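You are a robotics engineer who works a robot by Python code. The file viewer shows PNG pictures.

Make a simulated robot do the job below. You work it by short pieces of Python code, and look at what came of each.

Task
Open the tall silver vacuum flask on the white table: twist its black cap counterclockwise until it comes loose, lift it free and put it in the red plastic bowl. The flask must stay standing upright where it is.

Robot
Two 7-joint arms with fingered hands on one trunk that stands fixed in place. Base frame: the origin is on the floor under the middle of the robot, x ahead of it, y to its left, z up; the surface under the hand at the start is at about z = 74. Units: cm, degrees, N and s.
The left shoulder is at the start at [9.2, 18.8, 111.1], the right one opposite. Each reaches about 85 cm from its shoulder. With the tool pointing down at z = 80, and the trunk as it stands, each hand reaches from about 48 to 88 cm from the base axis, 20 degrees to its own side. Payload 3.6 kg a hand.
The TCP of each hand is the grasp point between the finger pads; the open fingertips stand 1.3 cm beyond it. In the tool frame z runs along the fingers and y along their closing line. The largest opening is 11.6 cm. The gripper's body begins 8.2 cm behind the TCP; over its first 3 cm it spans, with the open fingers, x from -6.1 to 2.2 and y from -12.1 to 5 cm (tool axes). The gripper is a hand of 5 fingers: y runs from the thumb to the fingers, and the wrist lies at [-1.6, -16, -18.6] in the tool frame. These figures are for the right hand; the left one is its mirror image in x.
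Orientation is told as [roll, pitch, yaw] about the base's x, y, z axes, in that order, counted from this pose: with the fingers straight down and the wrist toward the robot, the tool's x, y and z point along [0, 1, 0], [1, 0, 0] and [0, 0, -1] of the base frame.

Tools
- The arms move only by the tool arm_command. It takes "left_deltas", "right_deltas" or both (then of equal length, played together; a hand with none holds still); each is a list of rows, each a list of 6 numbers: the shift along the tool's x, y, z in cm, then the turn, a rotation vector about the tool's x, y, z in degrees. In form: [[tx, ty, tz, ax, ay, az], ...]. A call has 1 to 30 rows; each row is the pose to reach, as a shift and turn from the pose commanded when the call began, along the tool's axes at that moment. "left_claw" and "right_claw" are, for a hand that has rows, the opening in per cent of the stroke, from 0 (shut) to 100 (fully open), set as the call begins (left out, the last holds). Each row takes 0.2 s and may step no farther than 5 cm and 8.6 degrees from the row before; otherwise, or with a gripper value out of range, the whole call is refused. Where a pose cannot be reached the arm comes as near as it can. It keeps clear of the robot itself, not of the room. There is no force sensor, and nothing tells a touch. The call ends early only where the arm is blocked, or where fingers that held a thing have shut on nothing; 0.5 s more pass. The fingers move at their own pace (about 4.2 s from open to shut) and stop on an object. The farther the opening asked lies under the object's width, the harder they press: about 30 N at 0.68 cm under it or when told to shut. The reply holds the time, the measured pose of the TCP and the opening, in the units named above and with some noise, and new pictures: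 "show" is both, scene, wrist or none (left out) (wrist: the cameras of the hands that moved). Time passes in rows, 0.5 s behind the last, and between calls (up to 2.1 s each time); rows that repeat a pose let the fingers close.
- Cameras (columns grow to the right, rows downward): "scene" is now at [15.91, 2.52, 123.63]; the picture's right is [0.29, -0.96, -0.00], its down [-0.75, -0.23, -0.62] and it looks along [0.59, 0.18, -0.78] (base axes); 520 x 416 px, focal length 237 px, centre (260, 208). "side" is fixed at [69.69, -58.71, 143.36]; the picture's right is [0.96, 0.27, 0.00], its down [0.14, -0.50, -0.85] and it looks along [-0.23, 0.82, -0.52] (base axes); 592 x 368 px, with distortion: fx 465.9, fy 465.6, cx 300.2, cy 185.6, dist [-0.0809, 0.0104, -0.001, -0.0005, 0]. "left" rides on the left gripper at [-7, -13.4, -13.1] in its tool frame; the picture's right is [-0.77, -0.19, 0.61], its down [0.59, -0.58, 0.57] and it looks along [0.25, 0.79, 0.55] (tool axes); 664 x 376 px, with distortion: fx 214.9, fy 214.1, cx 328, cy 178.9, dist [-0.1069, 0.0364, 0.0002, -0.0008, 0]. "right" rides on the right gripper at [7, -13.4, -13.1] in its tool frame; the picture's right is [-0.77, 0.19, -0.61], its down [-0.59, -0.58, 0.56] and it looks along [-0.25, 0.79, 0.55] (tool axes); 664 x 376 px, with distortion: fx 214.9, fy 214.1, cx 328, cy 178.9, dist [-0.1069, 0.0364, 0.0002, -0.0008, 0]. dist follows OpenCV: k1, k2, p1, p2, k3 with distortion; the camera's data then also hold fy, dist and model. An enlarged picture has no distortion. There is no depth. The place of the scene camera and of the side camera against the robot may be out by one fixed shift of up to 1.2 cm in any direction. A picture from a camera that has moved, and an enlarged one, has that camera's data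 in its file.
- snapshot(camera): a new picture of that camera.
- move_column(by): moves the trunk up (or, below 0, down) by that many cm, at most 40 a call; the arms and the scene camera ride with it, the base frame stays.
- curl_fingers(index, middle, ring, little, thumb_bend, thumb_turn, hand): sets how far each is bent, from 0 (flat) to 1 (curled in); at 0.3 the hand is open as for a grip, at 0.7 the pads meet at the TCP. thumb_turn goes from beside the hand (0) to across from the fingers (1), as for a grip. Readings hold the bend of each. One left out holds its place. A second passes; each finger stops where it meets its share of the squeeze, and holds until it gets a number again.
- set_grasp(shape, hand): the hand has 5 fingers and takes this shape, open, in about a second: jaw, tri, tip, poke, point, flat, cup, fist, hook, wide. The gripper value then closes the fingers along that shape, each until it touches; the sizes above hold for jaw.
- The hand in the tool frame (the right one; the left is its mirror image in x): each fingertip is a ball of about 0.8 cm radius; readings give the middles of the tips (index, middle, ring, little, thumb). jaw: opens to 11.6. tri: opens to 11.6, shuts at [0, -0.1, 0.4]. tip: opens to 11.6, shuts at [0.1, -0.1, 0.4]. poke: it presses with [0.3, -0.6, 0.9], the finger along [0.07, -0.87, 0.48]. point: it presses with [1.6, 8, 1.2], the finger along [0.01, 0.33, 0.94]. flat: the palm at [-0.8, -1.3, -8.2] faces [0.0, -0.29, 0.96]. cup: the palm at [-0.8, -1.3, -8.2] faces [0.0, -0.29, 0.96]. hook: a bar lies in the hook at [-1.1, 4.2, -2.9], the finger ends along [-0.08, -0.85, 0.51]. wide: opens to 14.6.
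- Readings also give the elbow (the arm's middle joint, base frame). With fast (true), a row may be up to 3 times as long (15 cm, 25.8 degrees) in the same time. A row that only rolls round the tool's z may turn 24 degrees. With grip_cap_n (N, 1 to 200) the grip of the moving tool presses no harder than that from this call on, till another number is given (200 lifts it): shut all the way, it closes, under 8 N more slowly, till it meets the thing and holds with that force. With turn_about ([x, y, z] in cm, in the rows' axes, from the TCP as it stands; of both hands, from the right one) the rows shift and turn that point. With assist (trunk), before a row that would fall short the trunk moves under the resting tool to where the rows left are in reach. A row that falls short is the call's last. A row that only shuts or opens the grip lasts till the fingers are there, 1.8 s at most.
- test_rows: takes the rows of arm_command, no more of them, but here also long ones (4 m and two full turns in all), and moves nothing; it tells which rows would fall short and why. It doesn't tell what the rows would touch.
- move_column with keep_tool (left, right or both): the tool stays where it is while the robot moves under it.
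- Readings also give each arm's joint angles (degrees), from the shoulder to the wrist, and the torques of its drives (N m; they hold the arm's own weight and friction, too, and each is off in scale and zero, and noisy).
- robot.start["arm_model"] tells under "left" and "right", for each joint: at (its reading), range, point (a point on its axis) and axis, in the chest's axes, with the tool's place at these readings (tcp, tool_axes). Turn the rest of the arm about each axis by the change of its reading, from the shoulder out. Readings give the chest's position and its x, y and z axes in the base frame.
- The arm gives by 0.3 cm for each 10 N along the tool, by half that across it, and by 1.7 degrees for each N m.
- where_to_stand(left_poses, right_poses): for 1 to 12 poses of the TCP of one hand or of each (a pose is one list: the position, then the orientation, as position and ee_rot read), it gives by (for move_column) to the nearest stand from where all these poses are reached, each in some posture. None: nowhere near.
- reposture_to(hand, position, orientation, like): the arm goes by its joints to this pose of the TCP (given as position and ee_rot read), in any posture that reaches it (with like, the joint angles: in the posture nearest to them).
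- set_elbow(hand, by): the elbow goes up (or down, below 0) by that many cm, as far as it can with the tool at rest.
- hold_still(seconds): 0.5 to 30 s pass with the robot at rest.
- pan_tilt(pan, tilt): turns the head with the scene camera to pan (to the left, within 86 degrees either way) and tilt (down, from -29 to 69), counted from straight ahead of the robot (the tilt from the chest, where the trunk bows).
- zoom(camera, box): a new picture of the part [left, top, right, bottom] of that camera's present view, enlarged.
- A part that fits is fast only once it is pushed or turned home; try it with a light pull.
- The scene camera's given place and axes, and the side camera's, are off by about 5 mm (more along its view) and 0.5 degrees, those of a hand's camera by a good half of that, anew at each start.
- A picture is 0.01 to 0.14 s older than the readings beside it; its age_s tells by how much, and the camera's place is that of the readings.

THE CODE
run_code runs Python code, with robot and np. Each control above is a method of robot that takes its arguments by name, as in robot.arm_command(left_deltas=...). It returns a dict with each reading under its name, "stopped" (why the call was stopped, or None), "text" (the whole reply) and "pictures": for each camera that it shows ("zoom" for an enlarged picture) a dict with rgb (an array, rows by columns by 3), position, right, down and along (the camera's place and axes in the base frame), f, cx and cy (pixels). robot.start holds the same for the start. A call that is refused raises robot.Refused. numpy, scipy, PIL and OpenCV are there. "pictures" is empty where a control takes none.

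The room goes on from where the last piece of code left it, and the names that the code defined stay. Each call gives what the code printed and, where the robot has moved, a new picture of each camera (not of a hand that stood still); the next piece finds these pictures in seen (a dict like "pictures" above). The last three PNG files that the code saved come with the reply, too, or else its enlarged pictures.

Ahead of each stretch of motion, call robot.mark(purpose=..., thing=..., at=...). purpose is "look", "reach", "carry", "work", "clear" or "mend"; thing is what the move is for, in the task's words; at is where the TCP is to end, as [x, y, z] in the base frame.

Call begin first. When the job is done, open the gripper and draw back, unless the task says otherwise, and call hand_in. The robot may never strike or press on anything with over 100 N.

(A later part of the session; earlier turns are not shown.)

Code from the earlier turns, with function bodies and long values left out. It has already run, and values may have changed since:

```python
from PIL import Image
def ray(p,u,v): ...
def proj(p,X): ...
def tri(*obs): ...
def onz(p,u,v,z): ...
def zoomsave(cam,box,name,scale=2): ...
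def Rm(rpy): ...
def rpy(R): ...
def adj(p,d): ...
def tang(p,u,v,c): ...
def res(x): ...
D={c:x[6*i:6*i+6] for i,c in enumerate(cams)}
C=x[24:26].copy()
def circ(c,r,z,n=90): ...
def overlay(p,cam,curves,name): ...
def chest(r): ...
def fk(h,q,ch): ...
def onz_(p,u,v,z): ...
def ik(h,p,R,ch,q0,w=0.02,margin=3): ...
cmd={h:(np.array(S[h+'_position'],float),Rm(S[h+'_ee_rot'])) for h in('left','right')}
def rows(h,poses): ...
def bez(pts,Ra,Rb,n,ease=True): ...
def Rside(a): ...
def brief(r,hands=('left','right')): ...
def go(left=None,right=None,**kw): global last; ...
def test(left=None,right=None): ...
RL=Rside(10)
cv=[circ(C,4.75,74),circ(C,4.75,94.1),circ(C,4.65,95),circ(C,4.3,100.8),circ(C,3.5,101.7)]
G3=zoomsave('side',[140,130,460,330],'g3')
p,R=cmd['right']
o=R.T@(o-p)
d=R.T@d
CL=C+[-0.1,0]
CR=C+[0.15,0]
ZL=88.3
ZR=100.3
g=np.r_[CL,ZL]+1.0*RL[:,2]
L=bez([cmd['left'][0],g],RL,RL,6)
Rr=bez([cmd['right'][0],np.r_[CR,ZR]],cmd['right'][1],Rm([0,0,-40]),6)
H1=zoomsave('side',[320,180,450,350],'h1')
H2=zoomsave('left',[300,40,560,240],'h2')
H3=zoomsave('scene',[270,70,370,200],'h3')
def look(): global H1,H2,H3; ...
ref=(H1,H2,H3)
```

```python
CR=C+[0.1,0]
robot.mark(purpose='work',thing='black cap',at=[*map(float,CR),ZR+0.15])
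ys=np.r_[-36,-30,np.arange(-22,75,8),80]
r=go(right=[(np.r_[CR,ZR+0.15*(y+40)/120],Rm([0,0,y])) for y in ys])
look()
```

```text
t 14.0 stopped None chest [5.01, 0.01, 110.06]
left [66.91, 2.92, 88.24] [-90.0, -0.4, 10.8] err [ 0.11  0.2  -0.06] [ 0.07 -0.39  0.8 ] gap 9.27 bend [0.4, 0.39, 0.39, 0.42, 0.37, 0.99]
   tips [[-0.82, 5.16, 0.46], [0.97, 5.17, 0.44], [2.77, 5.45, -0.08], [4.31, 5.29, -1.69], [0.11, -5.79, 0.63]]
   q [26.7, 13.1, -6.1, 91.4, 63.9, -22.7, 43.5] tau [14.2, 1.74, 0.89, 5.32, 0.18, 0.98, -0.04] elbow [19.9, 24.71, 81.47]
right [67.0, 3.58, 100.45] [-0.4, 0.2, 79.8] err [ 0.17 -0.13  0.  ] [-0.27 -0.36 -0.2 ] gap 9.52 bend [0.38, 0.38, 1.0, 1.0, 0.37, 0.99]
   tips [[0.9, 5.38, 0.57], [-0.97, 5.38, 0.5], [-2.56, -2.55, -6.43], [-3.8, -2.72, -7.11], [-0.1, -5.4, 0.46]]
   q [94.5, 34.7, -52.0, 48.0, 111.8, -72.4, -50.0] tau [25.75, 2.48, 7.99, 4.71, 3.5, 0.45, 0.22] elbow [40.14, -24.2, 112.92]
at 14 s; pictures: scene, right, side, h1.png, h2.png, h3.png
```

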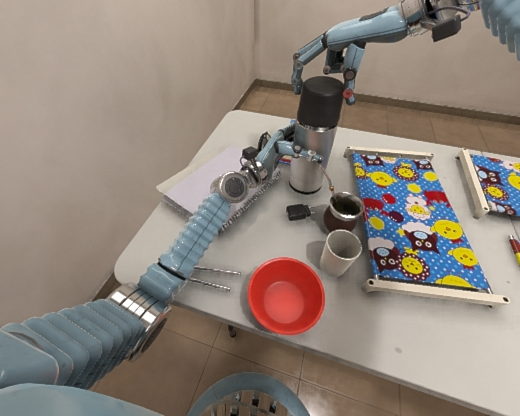

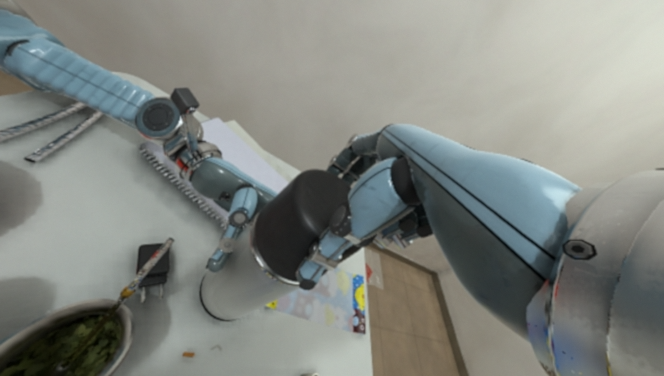

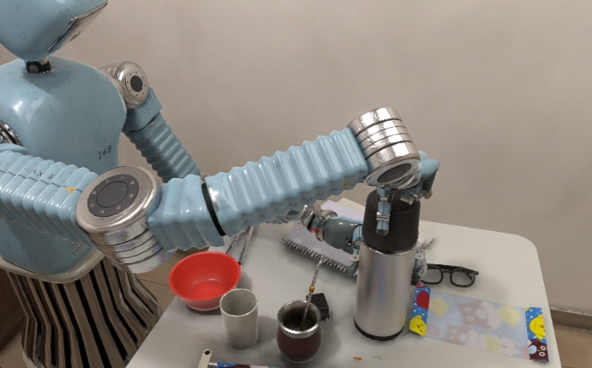

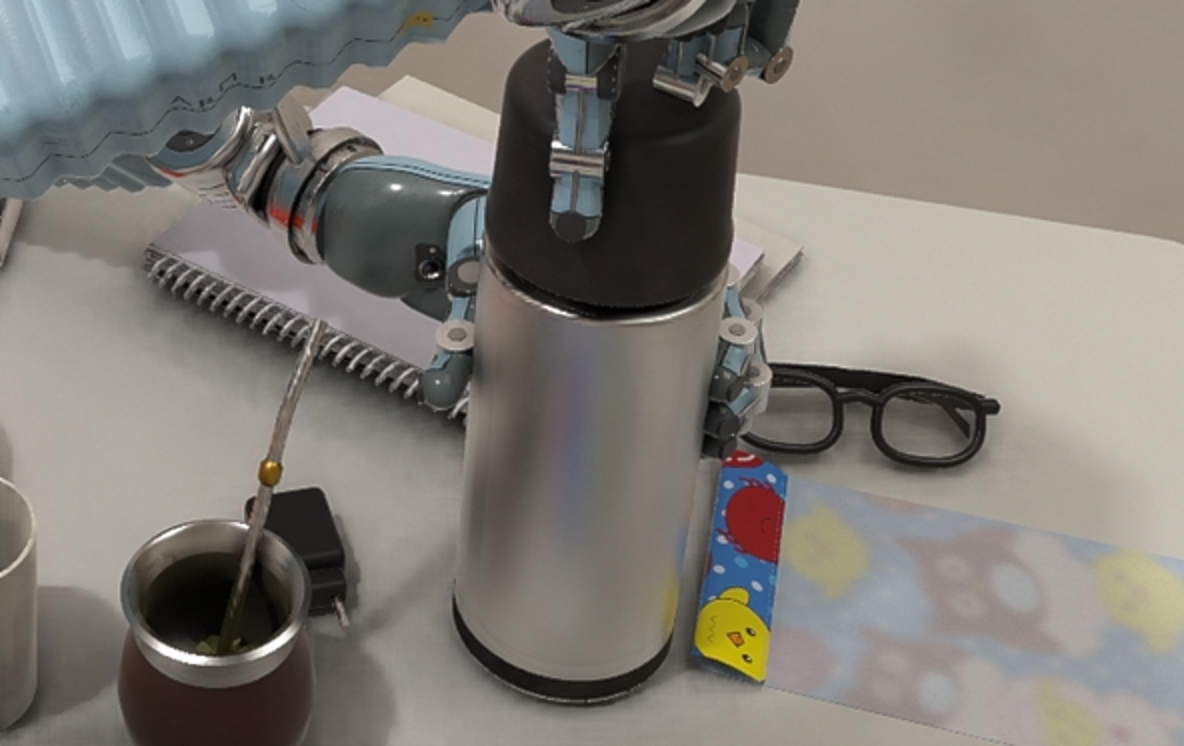

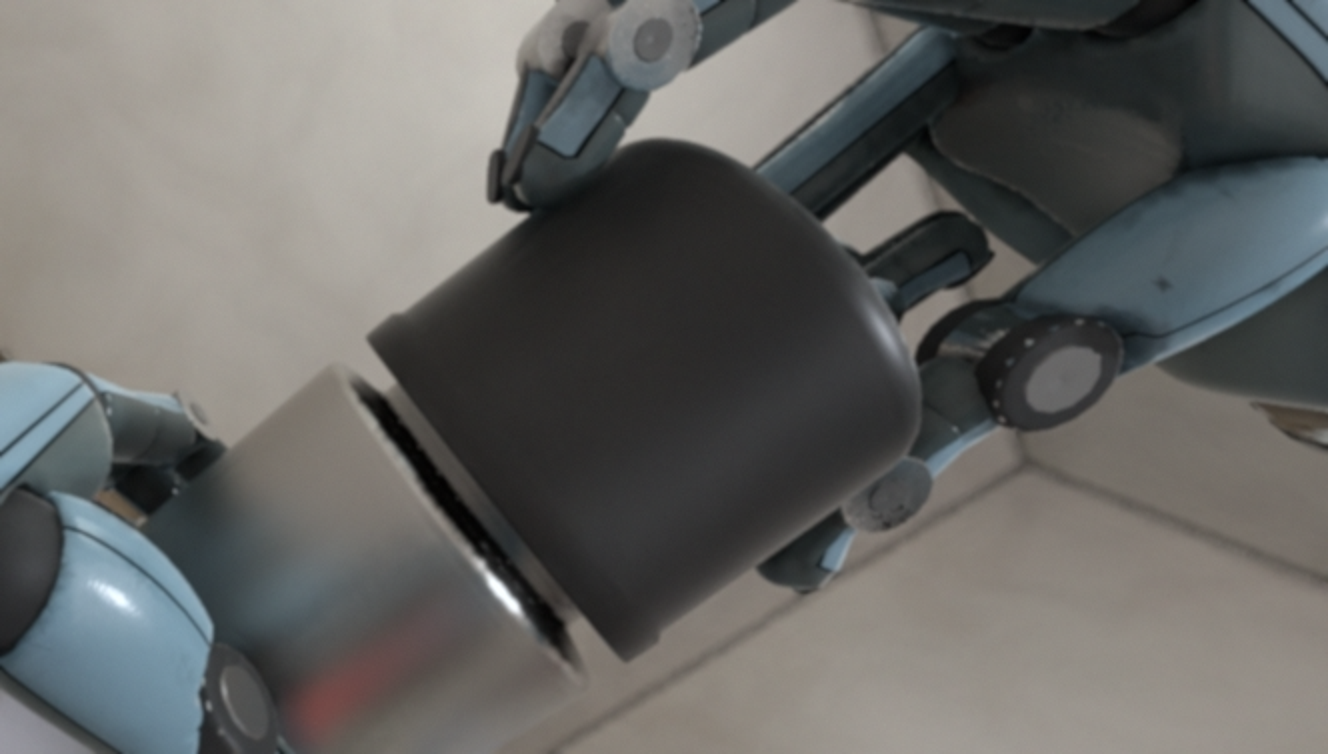

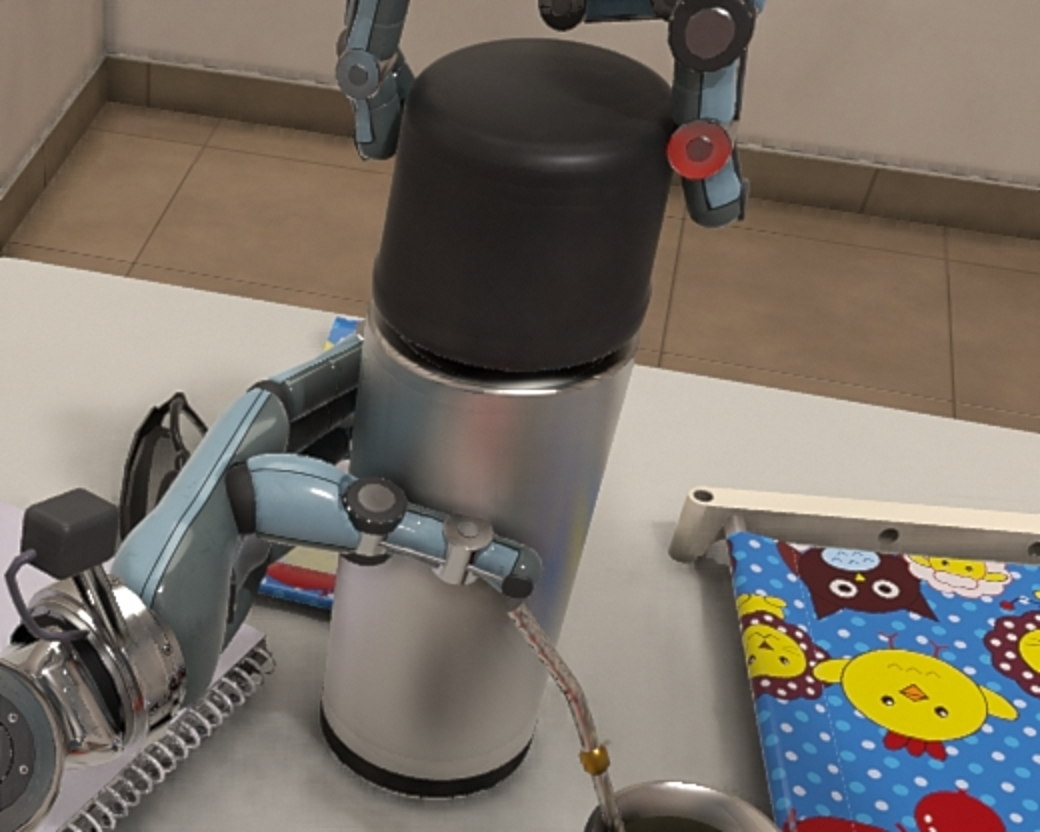

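```python
from scipy.ndimage import map_coordinates, gaussian_filter1d
Lref=ref[1]
def strip(H):
    # unwrap the near face of the flask in the left camera (which rides with the flask)
    v=Lref['position'][:2]-C;a0=np.arctan2(v[1],v[0]);zs=np.arange(92.5,98,0.01);an=a0+np.radians(np.arange(-70,70,.25))
    X=np.array([[C[0]+4.7*np.cos(a),C[1]+4.7*np.sin(a),z] for z in zs[::-1] for a in an]);uv=proj(Lref,X)
    im=np.stack([map_coordinates(H['rgb'][...,k].astype(float),[uv[:,1],uv[:,0]],order=1) for k in range(3)],1).reshape(len(zs),len(an),3)
    return im,zs[::-1]
def gap(H):
    im,zs=strip(H);g=im.mean(2);out=[]
    for a,b in((100,160),(250,310),(400,460)):
        d=gaussian_filter1d(g[:,a:b].mean(1),3,order=1)
        i=np.argmax(np.where(zs>94.8,d,-9));j=np.argmax(np.where(zs<94.6,d,-9));out.append([zs[i],zs[j],zs[i]-zs[j]])
    return np.array(out)
hist=[ref[1],H2]
for H in hist:print(gap(H).ravel())
Image.fromarray(np.hstack([(255*(strip(H)[0]/255)**.6).astype('uint8') for H in hist])).save('strip.png')
```

```text
[95.01 94.37  0.64 95.01 94.36  0.65 95.04 94.39  0.65]
[95.05 94.29  0.76 95.06 94.31  0.75 95.12 94.33  0.79]
at 14 s; pictures: strip.png
```

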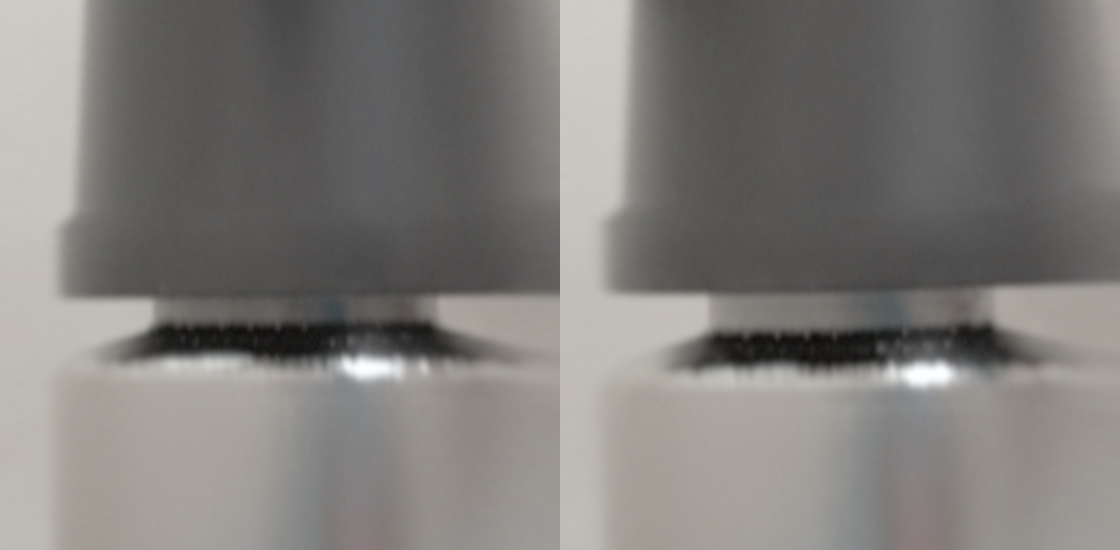

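```python
def axis(y,z):
    t=(y+40)/120;return np.r_[C+np.array([0.05,0])*(1-t)+np.array([-0.05,-0.4])*t,z]
def back(z):
    p=np.r_[C+[0.03,-0.1],z];R=cmd['right'][1]
    P=[cmd['right']]*2+[(p,R)]+[(p,Rm([0,0,y])) for y in np.r_[74,np.arange(62,-35,-12),-40]]
    if test(right=P):
        robot.mark(purpose='reach',thing='black cap',at=list(map(float,p)))
        return go(right=P,right_claw=100)
r=back(100.6)
look();print(gap(H2).ravel())
```

```text
every row is in reach
right fingertips at the last pose, as now bent (base frame): [[71.3, 0.9, 100.1], [70.1, -0.6, 100.1], [63.0, 3.3, 107.1], [62.1, 2.5, 107.8], [62.4, 7.1, 100.1]]
t 18.5 stopped None chest [5.03, -0.07, 110.14]
left [67.02, 2.71, 88.29] [-89.9, -0.3, 10.3] err [ 0.22 -0.01 -0.01] [ 0.15 -0.28  0.3 ] gap 9.31 bend [0.4, 0.39, 0.39, 0.41, 0.37, 0.99]
   tips [[-0.82, 5.23, 0.56], [0.97, 5.17, 0.44], [2.77, 5.45, -0.08], [4.31, 5.29, -1.69], [0.1, -5.43, 0.69]]
   q [27.1, 13.5, -6.6, 90.7, 64.9, -22.7, 42.8] tau [13.22, 2.81, 2.32, 6.35, 0.45, 1.54, 0.04] elbow [20.08, 24.84, 81.77]
right [66.66, 3.77, 100.56] [0.3, -0.1, -40.0] err [-0.1   0.16 -0.04] [ 0.17 -0.27  0.  ] gap 11.57 bend [0.3, 0.3, 0.95, 0.96, 0.3, 0.97]
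   tips [[0.83, 6.59, 0.44], [-0.83, 6.61, 0.4], [-2.51, -2.65, -5.11], [-3.69, -2.8, -5.97], [0.02, -6.69, 0.44]]
   q [111.3, 18.3, -77.5, 62.4, 55.1, -103.4, 101.1] tau [23.08, 8.39, 6.39, -0.35, -1.85, -0.01, 0.12] elbow [39.54, -12.8, 118.02]
[95.11 94.35  0.76 95.11 94.32  0.79 95.12 94.34  0.78]
at 19 s; pictures: scene, right, side, h1.png, h2.png, h3.png
```

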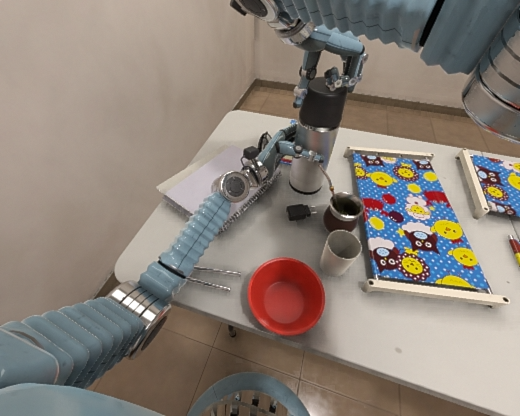

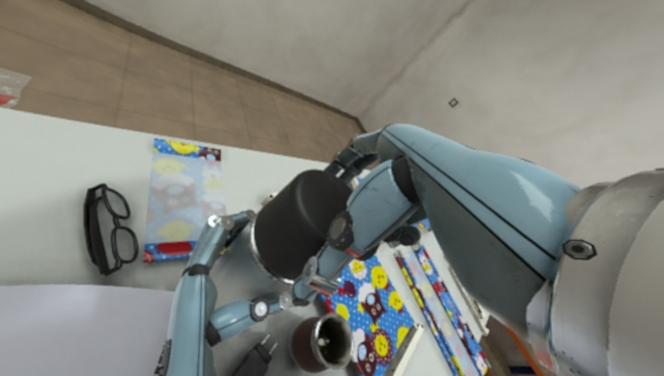

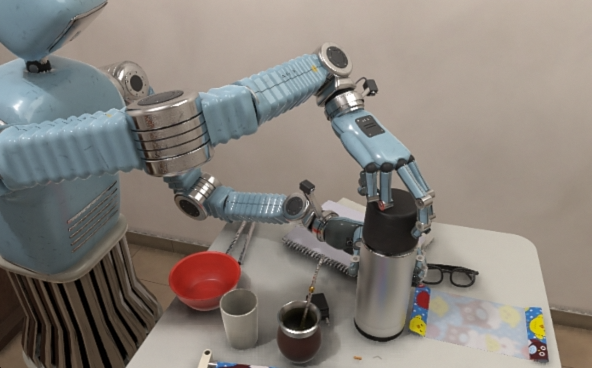

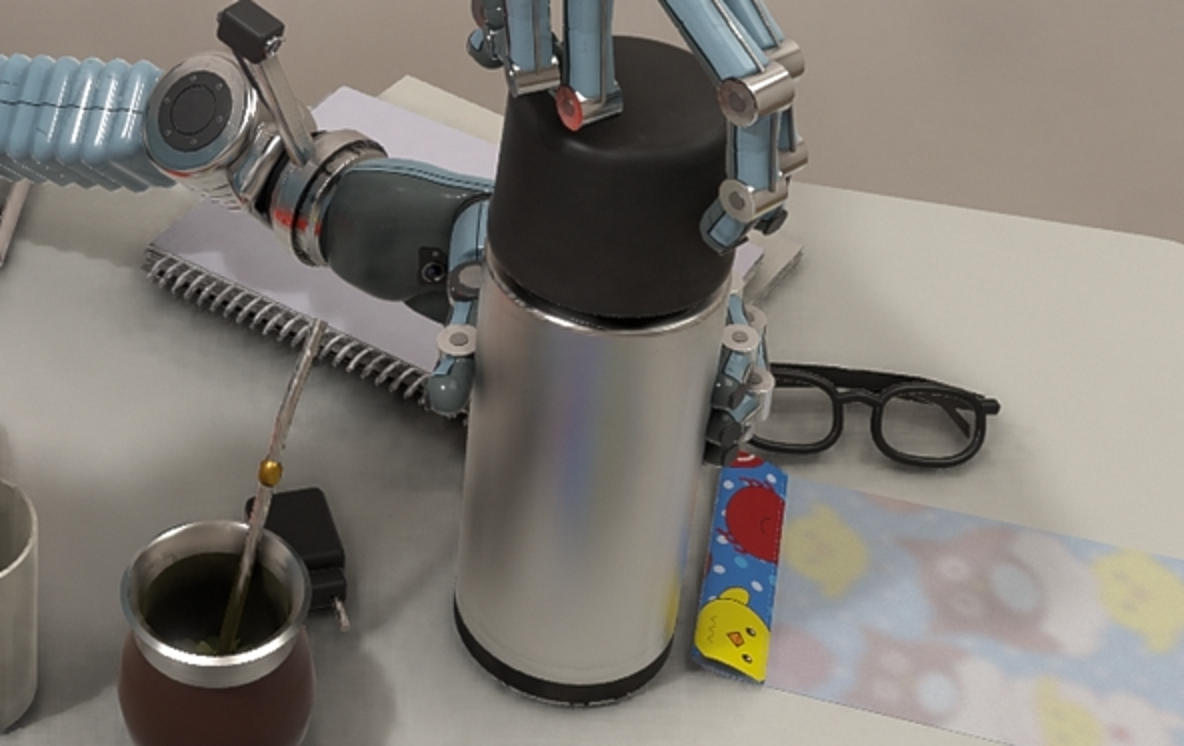

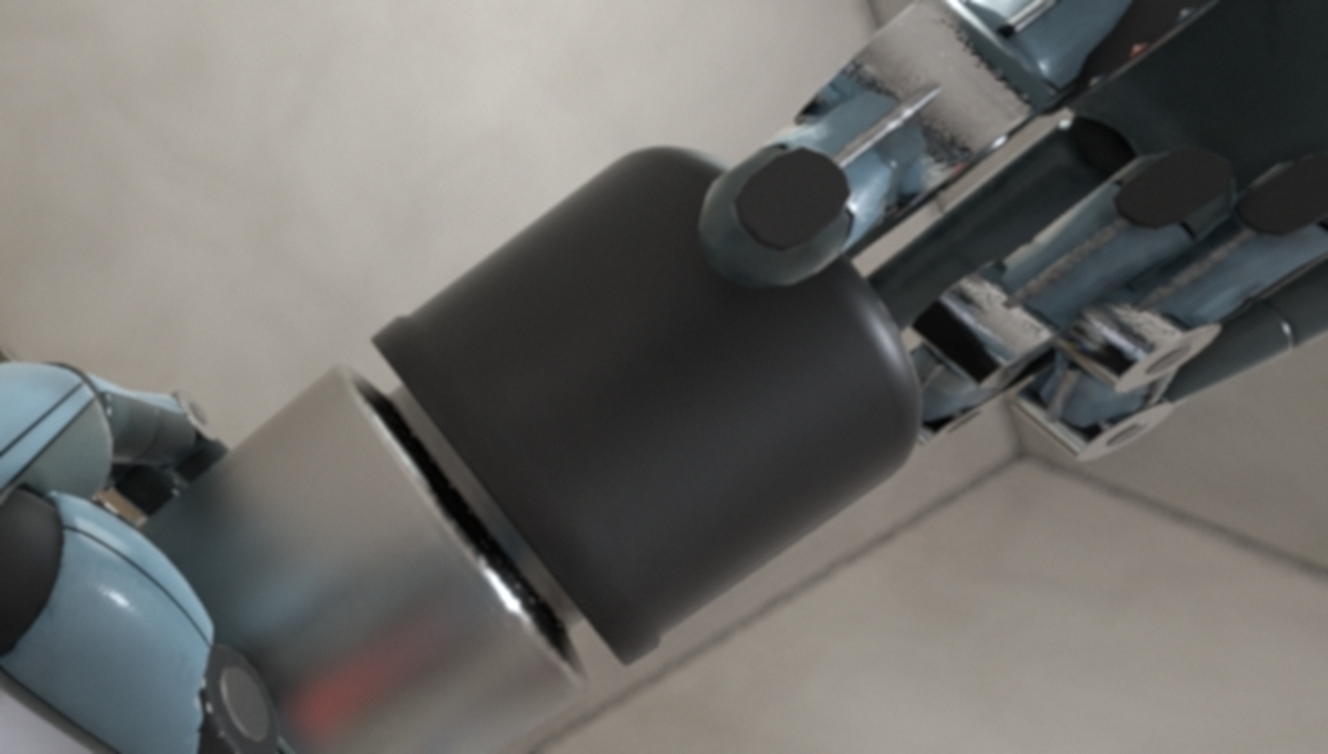

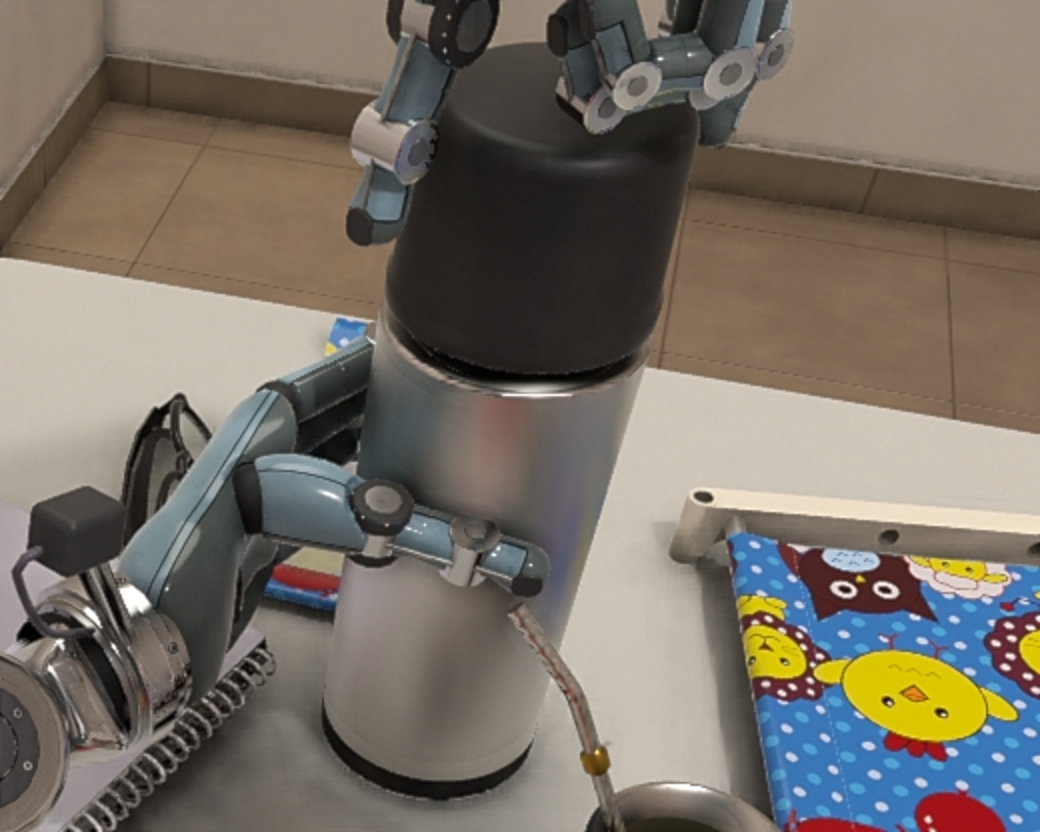

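```python
def axis(y,z):
    t=(y+40)/120;return np.r_[C+np.array([0.15,-0.05])*(1-t)+np.array([0.05,-0.45])*t,z]
def stroke(z,rise):
    robot.mark(purpose='work',thing='black cap',at=list(map(float,axis(80,z+rise))))
    r=go(right=[(axis(-40,z),Rm([0,0,-40]))]*5,right_claw=0)
    if r['stopped'] or not 9.0<r['right_finger_gap']<9.8: print('check the grip');return r
    return go(right=[(axis(y,z+rise*(y+40)/120),Rm([0,0,y])) for y in ys])
r=stroke(100.45,0.35)
look();print(gap(H2).ravel());hist.append(H2)
```

```text
t 20.1 stopped None chest [5.03, -0.07, 110.14]
left [67.01, 2.71, 88.28] [-89.8, -0.4, 10.2] err [ 0.21 -0.01 -0.02] [ 0.27 -0.36  0.2 ] gap 9.31 bend [0.4, 0.39, 0.38, 0.41, 0.37, 0.99]
   tips [[-0.82, 5.23, 0.56], [1.08, 5.31, 0.37], [2.77, 5.45, -0.08], [4.31, 5.29, -1.69], [0.05, -5.7, 0.68]]
   q [27.1, 13.6, -6.7, 90.7, 65.3, -22.6, 42.6] tau [13.0, 2.62, 2.48, 7.13, 0.6, 1.72, 0.12] elbow [20.08, 24.84, 81.77]
right [66.78, 3.71, 100.39] [0.1, -0.1, -39.9] err [-0.1   0.05 -0.06] [ 0.01 -0.14  0.1 ] gap 9.42 bend [0.38, 0.39, 0.96, 0.97, 0.37, 0.99]
   tips [[0.93, 5.42, 0.5], [-1.05, 5.32, 0.42], [-2.44, -2.72, -5.37], [-3.66, -2.94, -6.23], [-0.07, -5.27, 0.59]]
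   q [111.2, 18.1, -77.7, 62.0, 54.9, -103.1, 100.8] tau [22.24, 9.08, 6.13, -0.2, -1.38, 0.04, 0.16] elbow [39.39, -12.71, 117.82]
t 24.0 stopped None chest [5.02, -0.09, 110.22]
left [66.98, 2.74, 88.27] [-89.8, -0.7, 10.4] err [ 0.18  0.02 -0.03] [ 0.32 -0.65  0.4 ] gap 9.29 bend [0.4, 0.39, 0.38, 0.41, 0.37, 0.98]
   tips [[-0.8, 5.17, 0.39], [1.08, 5.31, 0.37], [2.75, 5.39, -0.1], [4.31, 5.29, -1.69], [0.05, -5.7, 0.68]]
   q [26.9, 13.5, -6.7, 90.9, 65.2, -22.1, 42.3] tau [14.41, 2.18, 2.26, 6.09, 0.55, 1.46, 0.23] elbow [19.86, 24.66, 81.56]
right [66.96, 3.33, 100.73] [-0.1, -0.3, 80.0] err [ 0.18  0.07 -0.07] [ 0.28 -0.15 -0.  ] gap 9.39 bend [0.39, 0.39, 1.0, 1.0, 0.37, 1.0]
   tips [[0.86, 5.29, 0.49], [-1.04, 5.24, 0.46], [-2.58, -2.45, -6.42], [-3.77, -2.75, -7.15], [-0.14, -5.18, 0.72]]
   q [94.9, 35.5, -53.7, 47.9, 114.2, -72.1, -50.9] tau [28.42, 5.9, 9.85, 3.61, 3.46, 0.39, 0.3] elbow [39.92, -24.77, 113.11]
[95.25 94.37  0.88 95.28 94.39  0.89 95.31 94.4   0.91]
at 24 s; pictures: scene, right, side, h1.png, h2.png, h3.png
```

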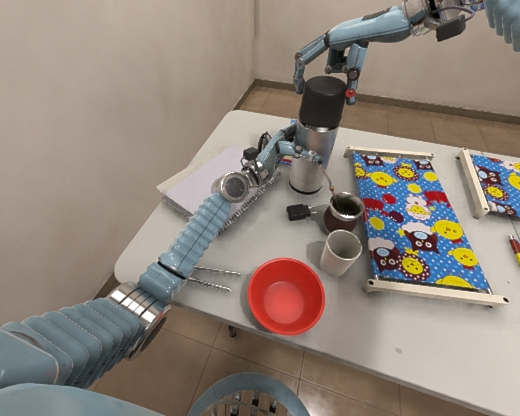

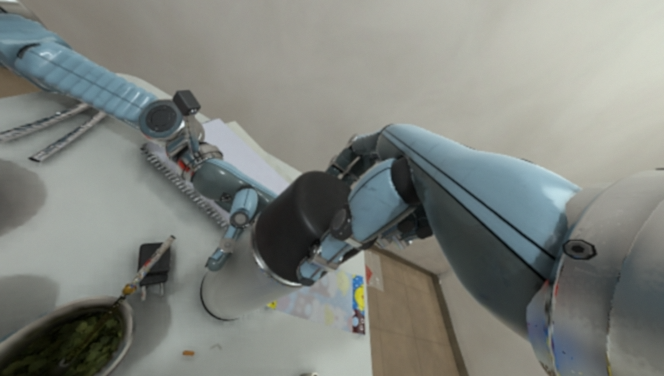

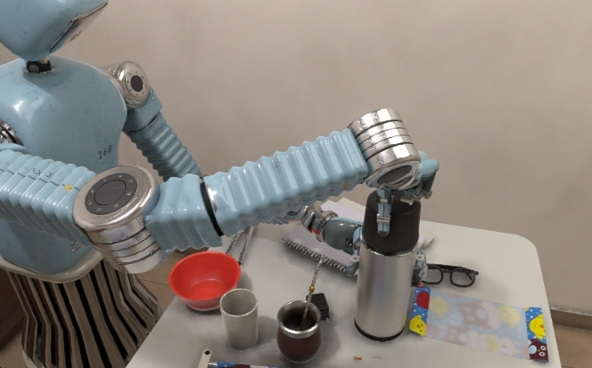

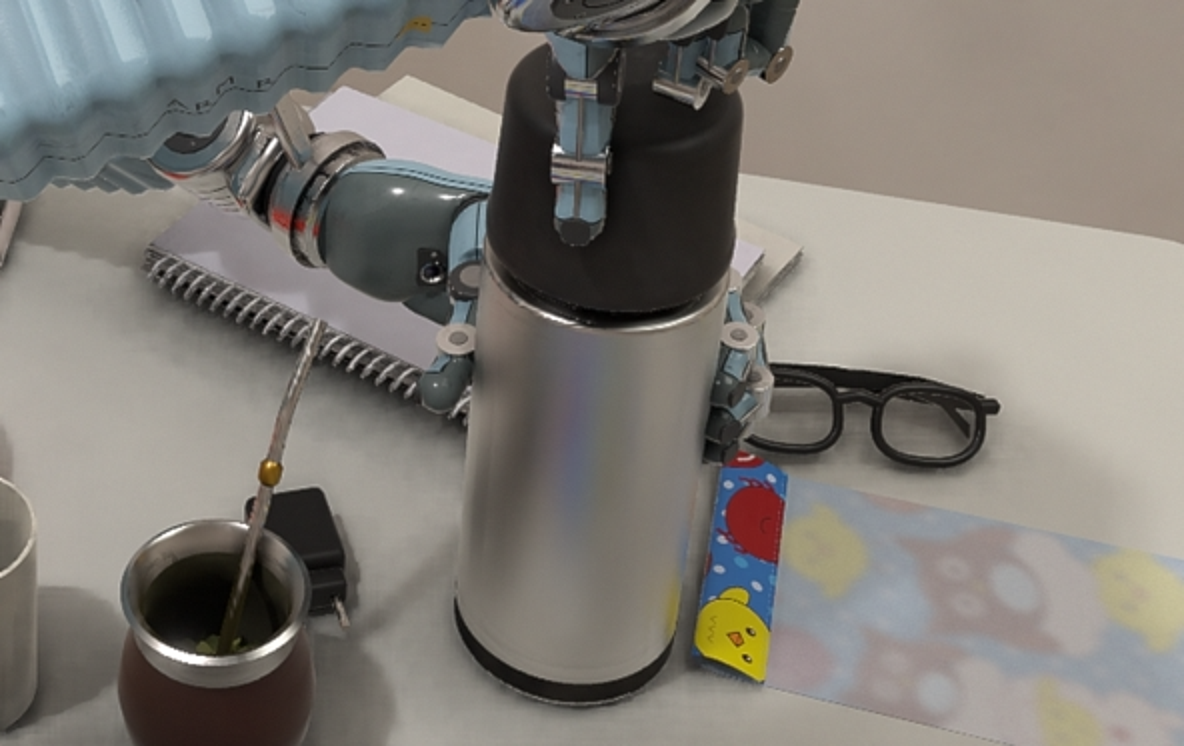

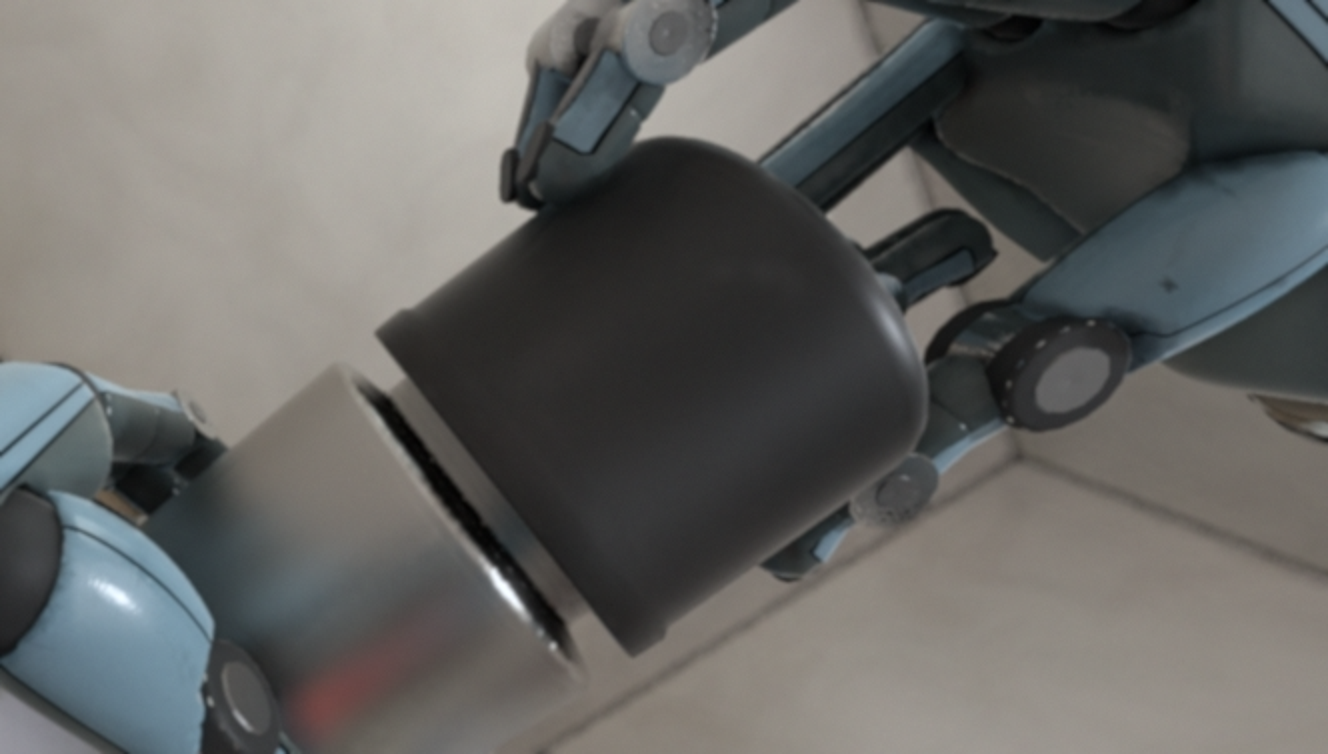

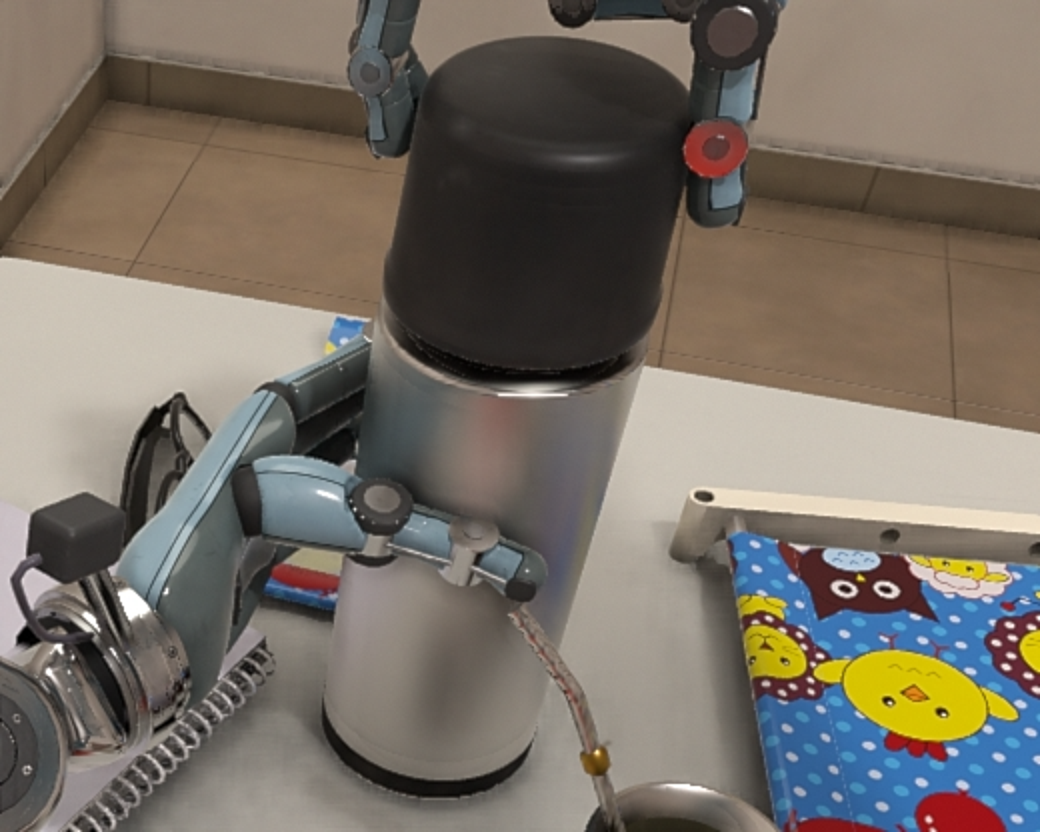

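```python
r=back(100.8)
if r and not r['stopped']:
    r=stroke(100.6,0.45)
look();print(gap(H2).ravel());hist.append(H2)
```

```text
every row is in reach
right fingertips at the last pose, as now bent (base frame): [[71.3, 1.0, 100.3], [70.0, -0.4, 100.3], [63.0, 3.3, 107.2], [62.1, 2.5, 107.9], [62.6, 6.9, 100.1]]
t 28.3 stopped None chest [4.98, -0.09, 110.17]
left [67.03, 2.7, 88.26] [-89.8, -0.5, 10.2] err [ 0.23 -0.02 -0.04] [ 0.28 -0.46  0.2 ] gap 9.3 bend [0.39, 0.39, 0.38, 0.41, 0.37, 0.98]
   tips [[-0.8, 5.17, 0.39], [1.08, 5.31, 0.37], [2.79, 5.51, -0.14], [4.31, 5.29, -1.69], [0.05, -5.7, 0.68]]
   q [27.1, 13.6, -6.6, 90.8, 65.0, -22.6, 42.8] tau [13.42, 2.36, 2.86, 7.58, 0.68, 1.65, 0.18] elbow [20.01, 24.45, 81.44]
right [66.64, 3.69, 100.73] [0.1, 0.0, -39.9] err [-0.12  0.08 -0.07] [ 0.08 -0.06  0.1 ] gap 11.6 bend [0.3, 0.3, 0.95, 0.96, 0.3, 0.97]
   tips [[0.87, 6.53, 0.47], [-1.01, 6.63, 0.51], [-2.51, -2.72, -5.06], [-3.63, -2.86, -5.96], [-0.01, -6.61, 0.4]]
   q [113.9, 18.7, -81.7, 62.3, 59.5, -101.4, 102.2] tau [23.48, 9.9, 6.45, -0.47, -1.75, -0.02, 0.14] elbow [39.35, -12.6, 119.04]
t 29.8 stopped None chest [4.97, -0.07, 110.17]
left [67.06, 2.72, 88.27] [-89.7, -0.3, 10.1] err [ 0.26 -0.   -0.03] [ 0.35 -0.24  0.1 ] gap 9.31 bend [0.39, 0.39, 0.38, 0.41, 0.37, 0.98]
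   tips [[-0.8, 5.32, 0.5], [1.08, 5.31, 0.37], [2.79, 5.51, -0.14], [4.31, 5.29, -1.69], [0.05, -5.7, 0.68]]
   q [27.2, 13.6, -6.6, 90.7, 65.0, -22.7, 42.9] tau [13.09, 1.7, 2.67, 7.71, 0.59, 1.5, 0.19] elbow [20.22, 25.07, 81.7]
right [66.71, 3.87, 100.52] [0.0, -0.1, -39.6] err [-0.17  0.21 -0.08] [-0.06 -0.08  0.4 ] gap 9.69 bend [0.37, 0.37, 0.95, 0.96, 0.37, 0.99]
   tips [[0.91, 5.6, 0.51], [-0.85, 5.6, 0.54], [-2.51, -2.72, -5.06], [-3.63, -2.86, -5.96], [-0.06, -5.52, 0.46]]
   q [113.7, 18.5, -81.8, 61.9, 59.3, -101.0, 101.9] tau [21.88, 9.77, 5.84, -1.34, -1.79, 0.13, 0.12] elbow [39.23, -12.43, 119.04]
t 33.4 stopped None chest [5.01, 0.04, 110.11]
left [66.81, 2.69, 88.2] [-89.8, -0.6, 10.4] err [ 0.01 -0.03 -0.1 ] [ 0.3  -0.56  0.4 ] gap 9.3 bend [0.39, 0.39, 0.38, 0.41, 0.37, 0.99]
   tips [[-0.88, 5.18, 0.41], [1.08, 5.31, 0.37], [2.74, 5.46, -0.03], [4.31, 5.29, -1.69], [0.02, -5.74, 0.48]]
   q [26.7, 13.3, -6.4, 91.4, 64.2, -22.6, 43.2] tau [14.45, 2.48, 2.75, 5.11, 0.24, 1.76, 0.18] elbow [19.79, 24.89, 81.46]
right [67.05, 3.33, 100.74] [-0.2, 0.0, 79.9] err [ 0.27  0.07 -0.31] [-0.03 -0.2  -0.1 ] gap 9.44 bend [0.39, 0.39, 1.0, 1.0, 0.37, 1.0]
   tips [[0.95, 5.31, 0.47], [-1.0, 5.27, 0.53], [-2.6, -2.53, -6.43], [-3.84, -2.71, -7.21], [-0.21, -5.06, 0.73]]
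   q [95.9, 36.4, -56.4, 48.4, 116.5, -71.1, -50.9] tau [28.58, 5.58, 9.0, 3.34, 3.62, -0.09, 0.36] elbow [39.96, -24.65, 113.51]
[95.36 94.35  1.01 95.37 94.34  1.03 95.4  94.36  1.04]
at 33 s; pictures: scene, side, h1.png, h2.png, h3.png
```

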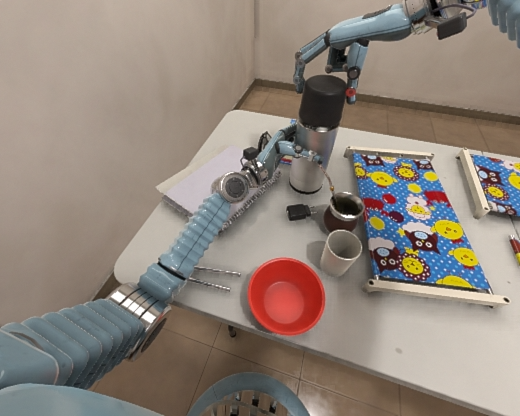

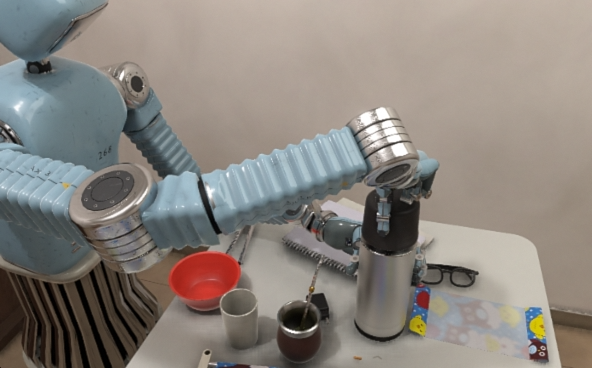

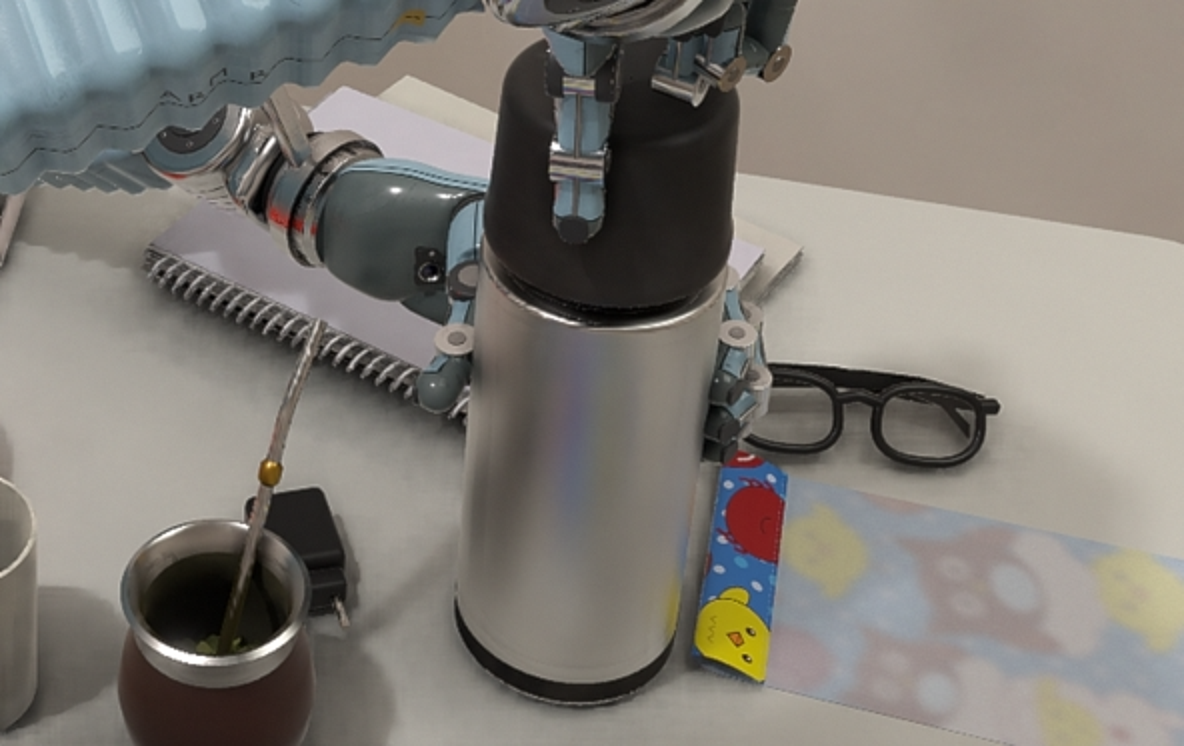

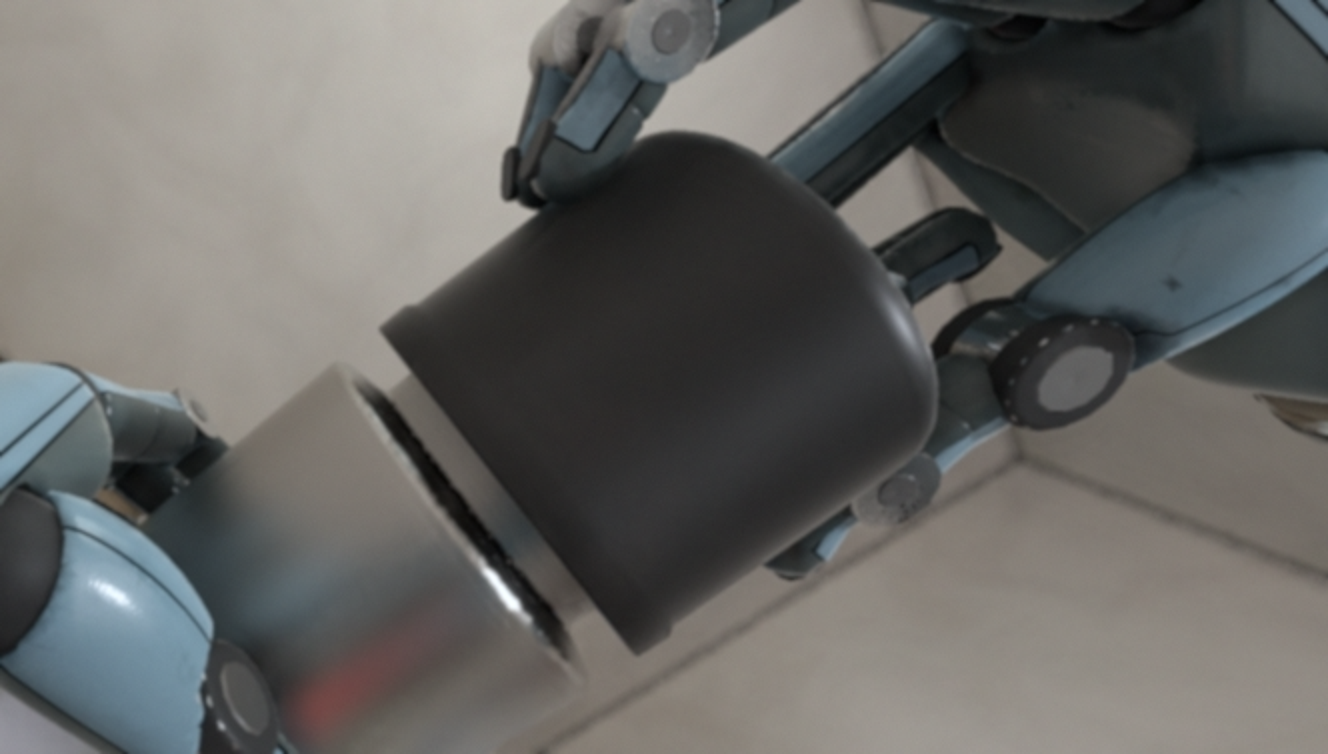

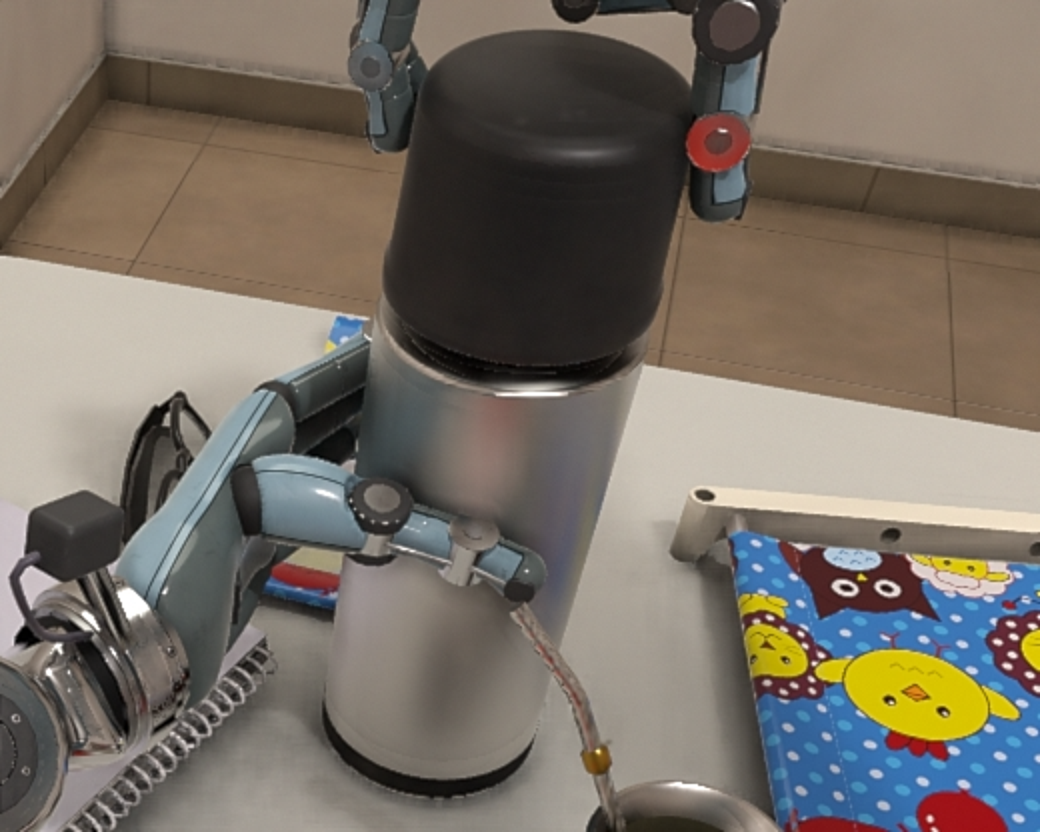

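```python
def stroke(z,rise):
    robot.mark(purpose='work',thing='black cap',at=list(map(float,axis(80,z+rise))))
    r=go(right=[(axis(-40,z),Rm([0,0,-40]))]*6,right_claw=0)
    if r['stopped'] or not 9.0<r['right_finger_gap']<9.8: print('check the grip');return r
    return go(right=[(axis(y,z+rise*(y+40)/120),Rm([0,0,y])) for y in ys])
r=back(100.95)
if r and not r['stopped']:
    r=stroke(100.75,0.45)
look();print(gap(H2).ravel());hist.append(H2)
```

```text
every row is in reach
right fingertips at the last pose, as now bent (base frame): [[71.3, 1.0, 100.5], [70.0, -0.5, 100.5], [63.0, 3.3, 107.5], [62.1, 2.5, 108.2], [62.6, 6.8, 100.3]]
t 37.7 stopped None chest [4.99, 0.0, 110.06]
left [67.07, 2.65, 88.21] [-89.6, -0.4, 10.2] err [ 0.27 -0.07 -0.09] [ 0.46 -0.32  0.2 ] gap 9.28 bend [0.39, 0.39, 0.38, 0.41, 0.37, 0.98]
   tips [[-0.89, 5.33, 0.42], [1.08, 5.31, 0.37], [2.71, 5.48, -0.06], [4.31, 5.29, -1.69], [0.05, -5.67, 0.49]]
   q [27.2, 13.5, -6.5, 91.0, 64.5, -22.8, 43.2] tau [13.62, 2.47, 2.82, 7.68, 0.74, 1.84, 0.19] elbow [20.12, 24.78, 81.64]
right [66.71, 3.52, 100.86] [0.1, 0.1, -40.1] err [-0.05 -0.09 -0.09] [ 0.14  0.01 -0.1 ] gap 11.6 bend [0.3, 0.3, 0.94, 0.96, 0.3, 0.98]
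   tips [[1.08, 6.57, 0.4], [-0.96, 6.55, 0.38], [-2.62, -2.69, -5.14], [-3.67, -2.93, -6.07], [-0.05, -6.74, 0.38]]
   q [116.8, 19.0, -86.5, 61.9, 64.6, -98.7, 103.3] tau [22.11, 9.24, 6.09, -1.23, -1.73, -0.02, 0.11] elbow [38.86, -12.65, 120.14]
t 39.4 stopped None chest [4.97, -0.01, 110.06]
left [67.04, 2.67, 88.23] [-89.6, -0.4, 10.2] err [ 0.24 -0.05 -0.07] [ 0.46 -0.32  0.2 ] gap 9.37 bend [0.39, 0.38, 0.38, 0.41, 0.37, 0.98]
   tips [[-0.78, 5.28, 0.48], [0.93, 5.43, 0.45], [2.71, 5.48, -0.06], [4.31, 5.29, -1.69], [0.0, -5.67, 0.52]]
   q [27.1, 13.5, -6.5, 91.1, 64.5, -22.9, 43.2] tau [13.64, 2.64, 2.56, 6.68, 0.57, 1.73, 0.13] elbow [20.15, 24.73, 81.4]
right [66.84, 3.6, 100.67] [0.1, -0.1, -39.9] err [-0.04 -0.06 -0.08] [ 0.01 -0.14  0.1 ] gap 9.56 bend [0.38, 0.38, 0.96, 0.98, 0.37, 0.99]
   tips [[0.92, 5.4, 0.5], [-0.9, 5.36, 0.47], [-2.54, -2.75, -5.41], [-3.72, -2.82, -6.38], [0.08, -4.99, 0.65]]
   q [116.6, 18.8, -86.7, 61.5, 64.3, -98.4, 103.1] tau [22.94, 7.71, 6.23, -0.75, -1.13, 0.08, 0.15] elbow [38.82, -12.58, 120.34]
t 43.1 stopped None chest [4.98, 0.0, 110.08]
left [66.77, 2.72, 88.25] [-89.8, -0.6, 10.5] err [-0.03 -0.   -0.05] [ 0.3  -0.55  0.5 ] gap 9.32 bend [0.39, 0.38, 0.38, 0.41, 0.37, 0.99]
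   tips [[-0.94, 5.24, 0.34], [0.93, 5.43, 0.45], [2.71, 5.48, -0.06], [4.31, 5.29, -1.69], [-0.02, -5.7, 0.57]]
   q [26.9, 13.3, -6.4, 91.3, 64.3, -22.6, 43.2] tau [13.92, 2.51, 2.56, 5.96, 0.48, 1.76, 0.21] elbow [20.23, 24.75, 81.37]
right [66.96, 3.15, 101.21] [0.0, -0.4, 80.0] err [ 0.18 -0.11  0.01] [ 0.39 -0.07 -0.  ] gap 9.57 bend [0.38, 0.38, 1.0, 1.0, 0.37, 0.99]
   tips [[0.91, 5.49, 0.51], [-0.99, 5.42, 0.39], [-2.59, -2.48, -6.46], [-3.72, -2.7, -7.19], [0.05, -5.1, 0.56]]
   q [97.0, 36.7, -58.3, 47.7, 119.0, -70.9, -51.6] tau [25.35, 4.46, 7.26, 2.32, 2.6, -0.02, 0.32] elbow [40.02, -24.72, 113.74]
[95.81 94.33  1.48 95.77 94.33  1.44 95.75 94.38  1.37]
at 43 s; pictures: scene, right, side, h1.png, h2.png, h3.png
```

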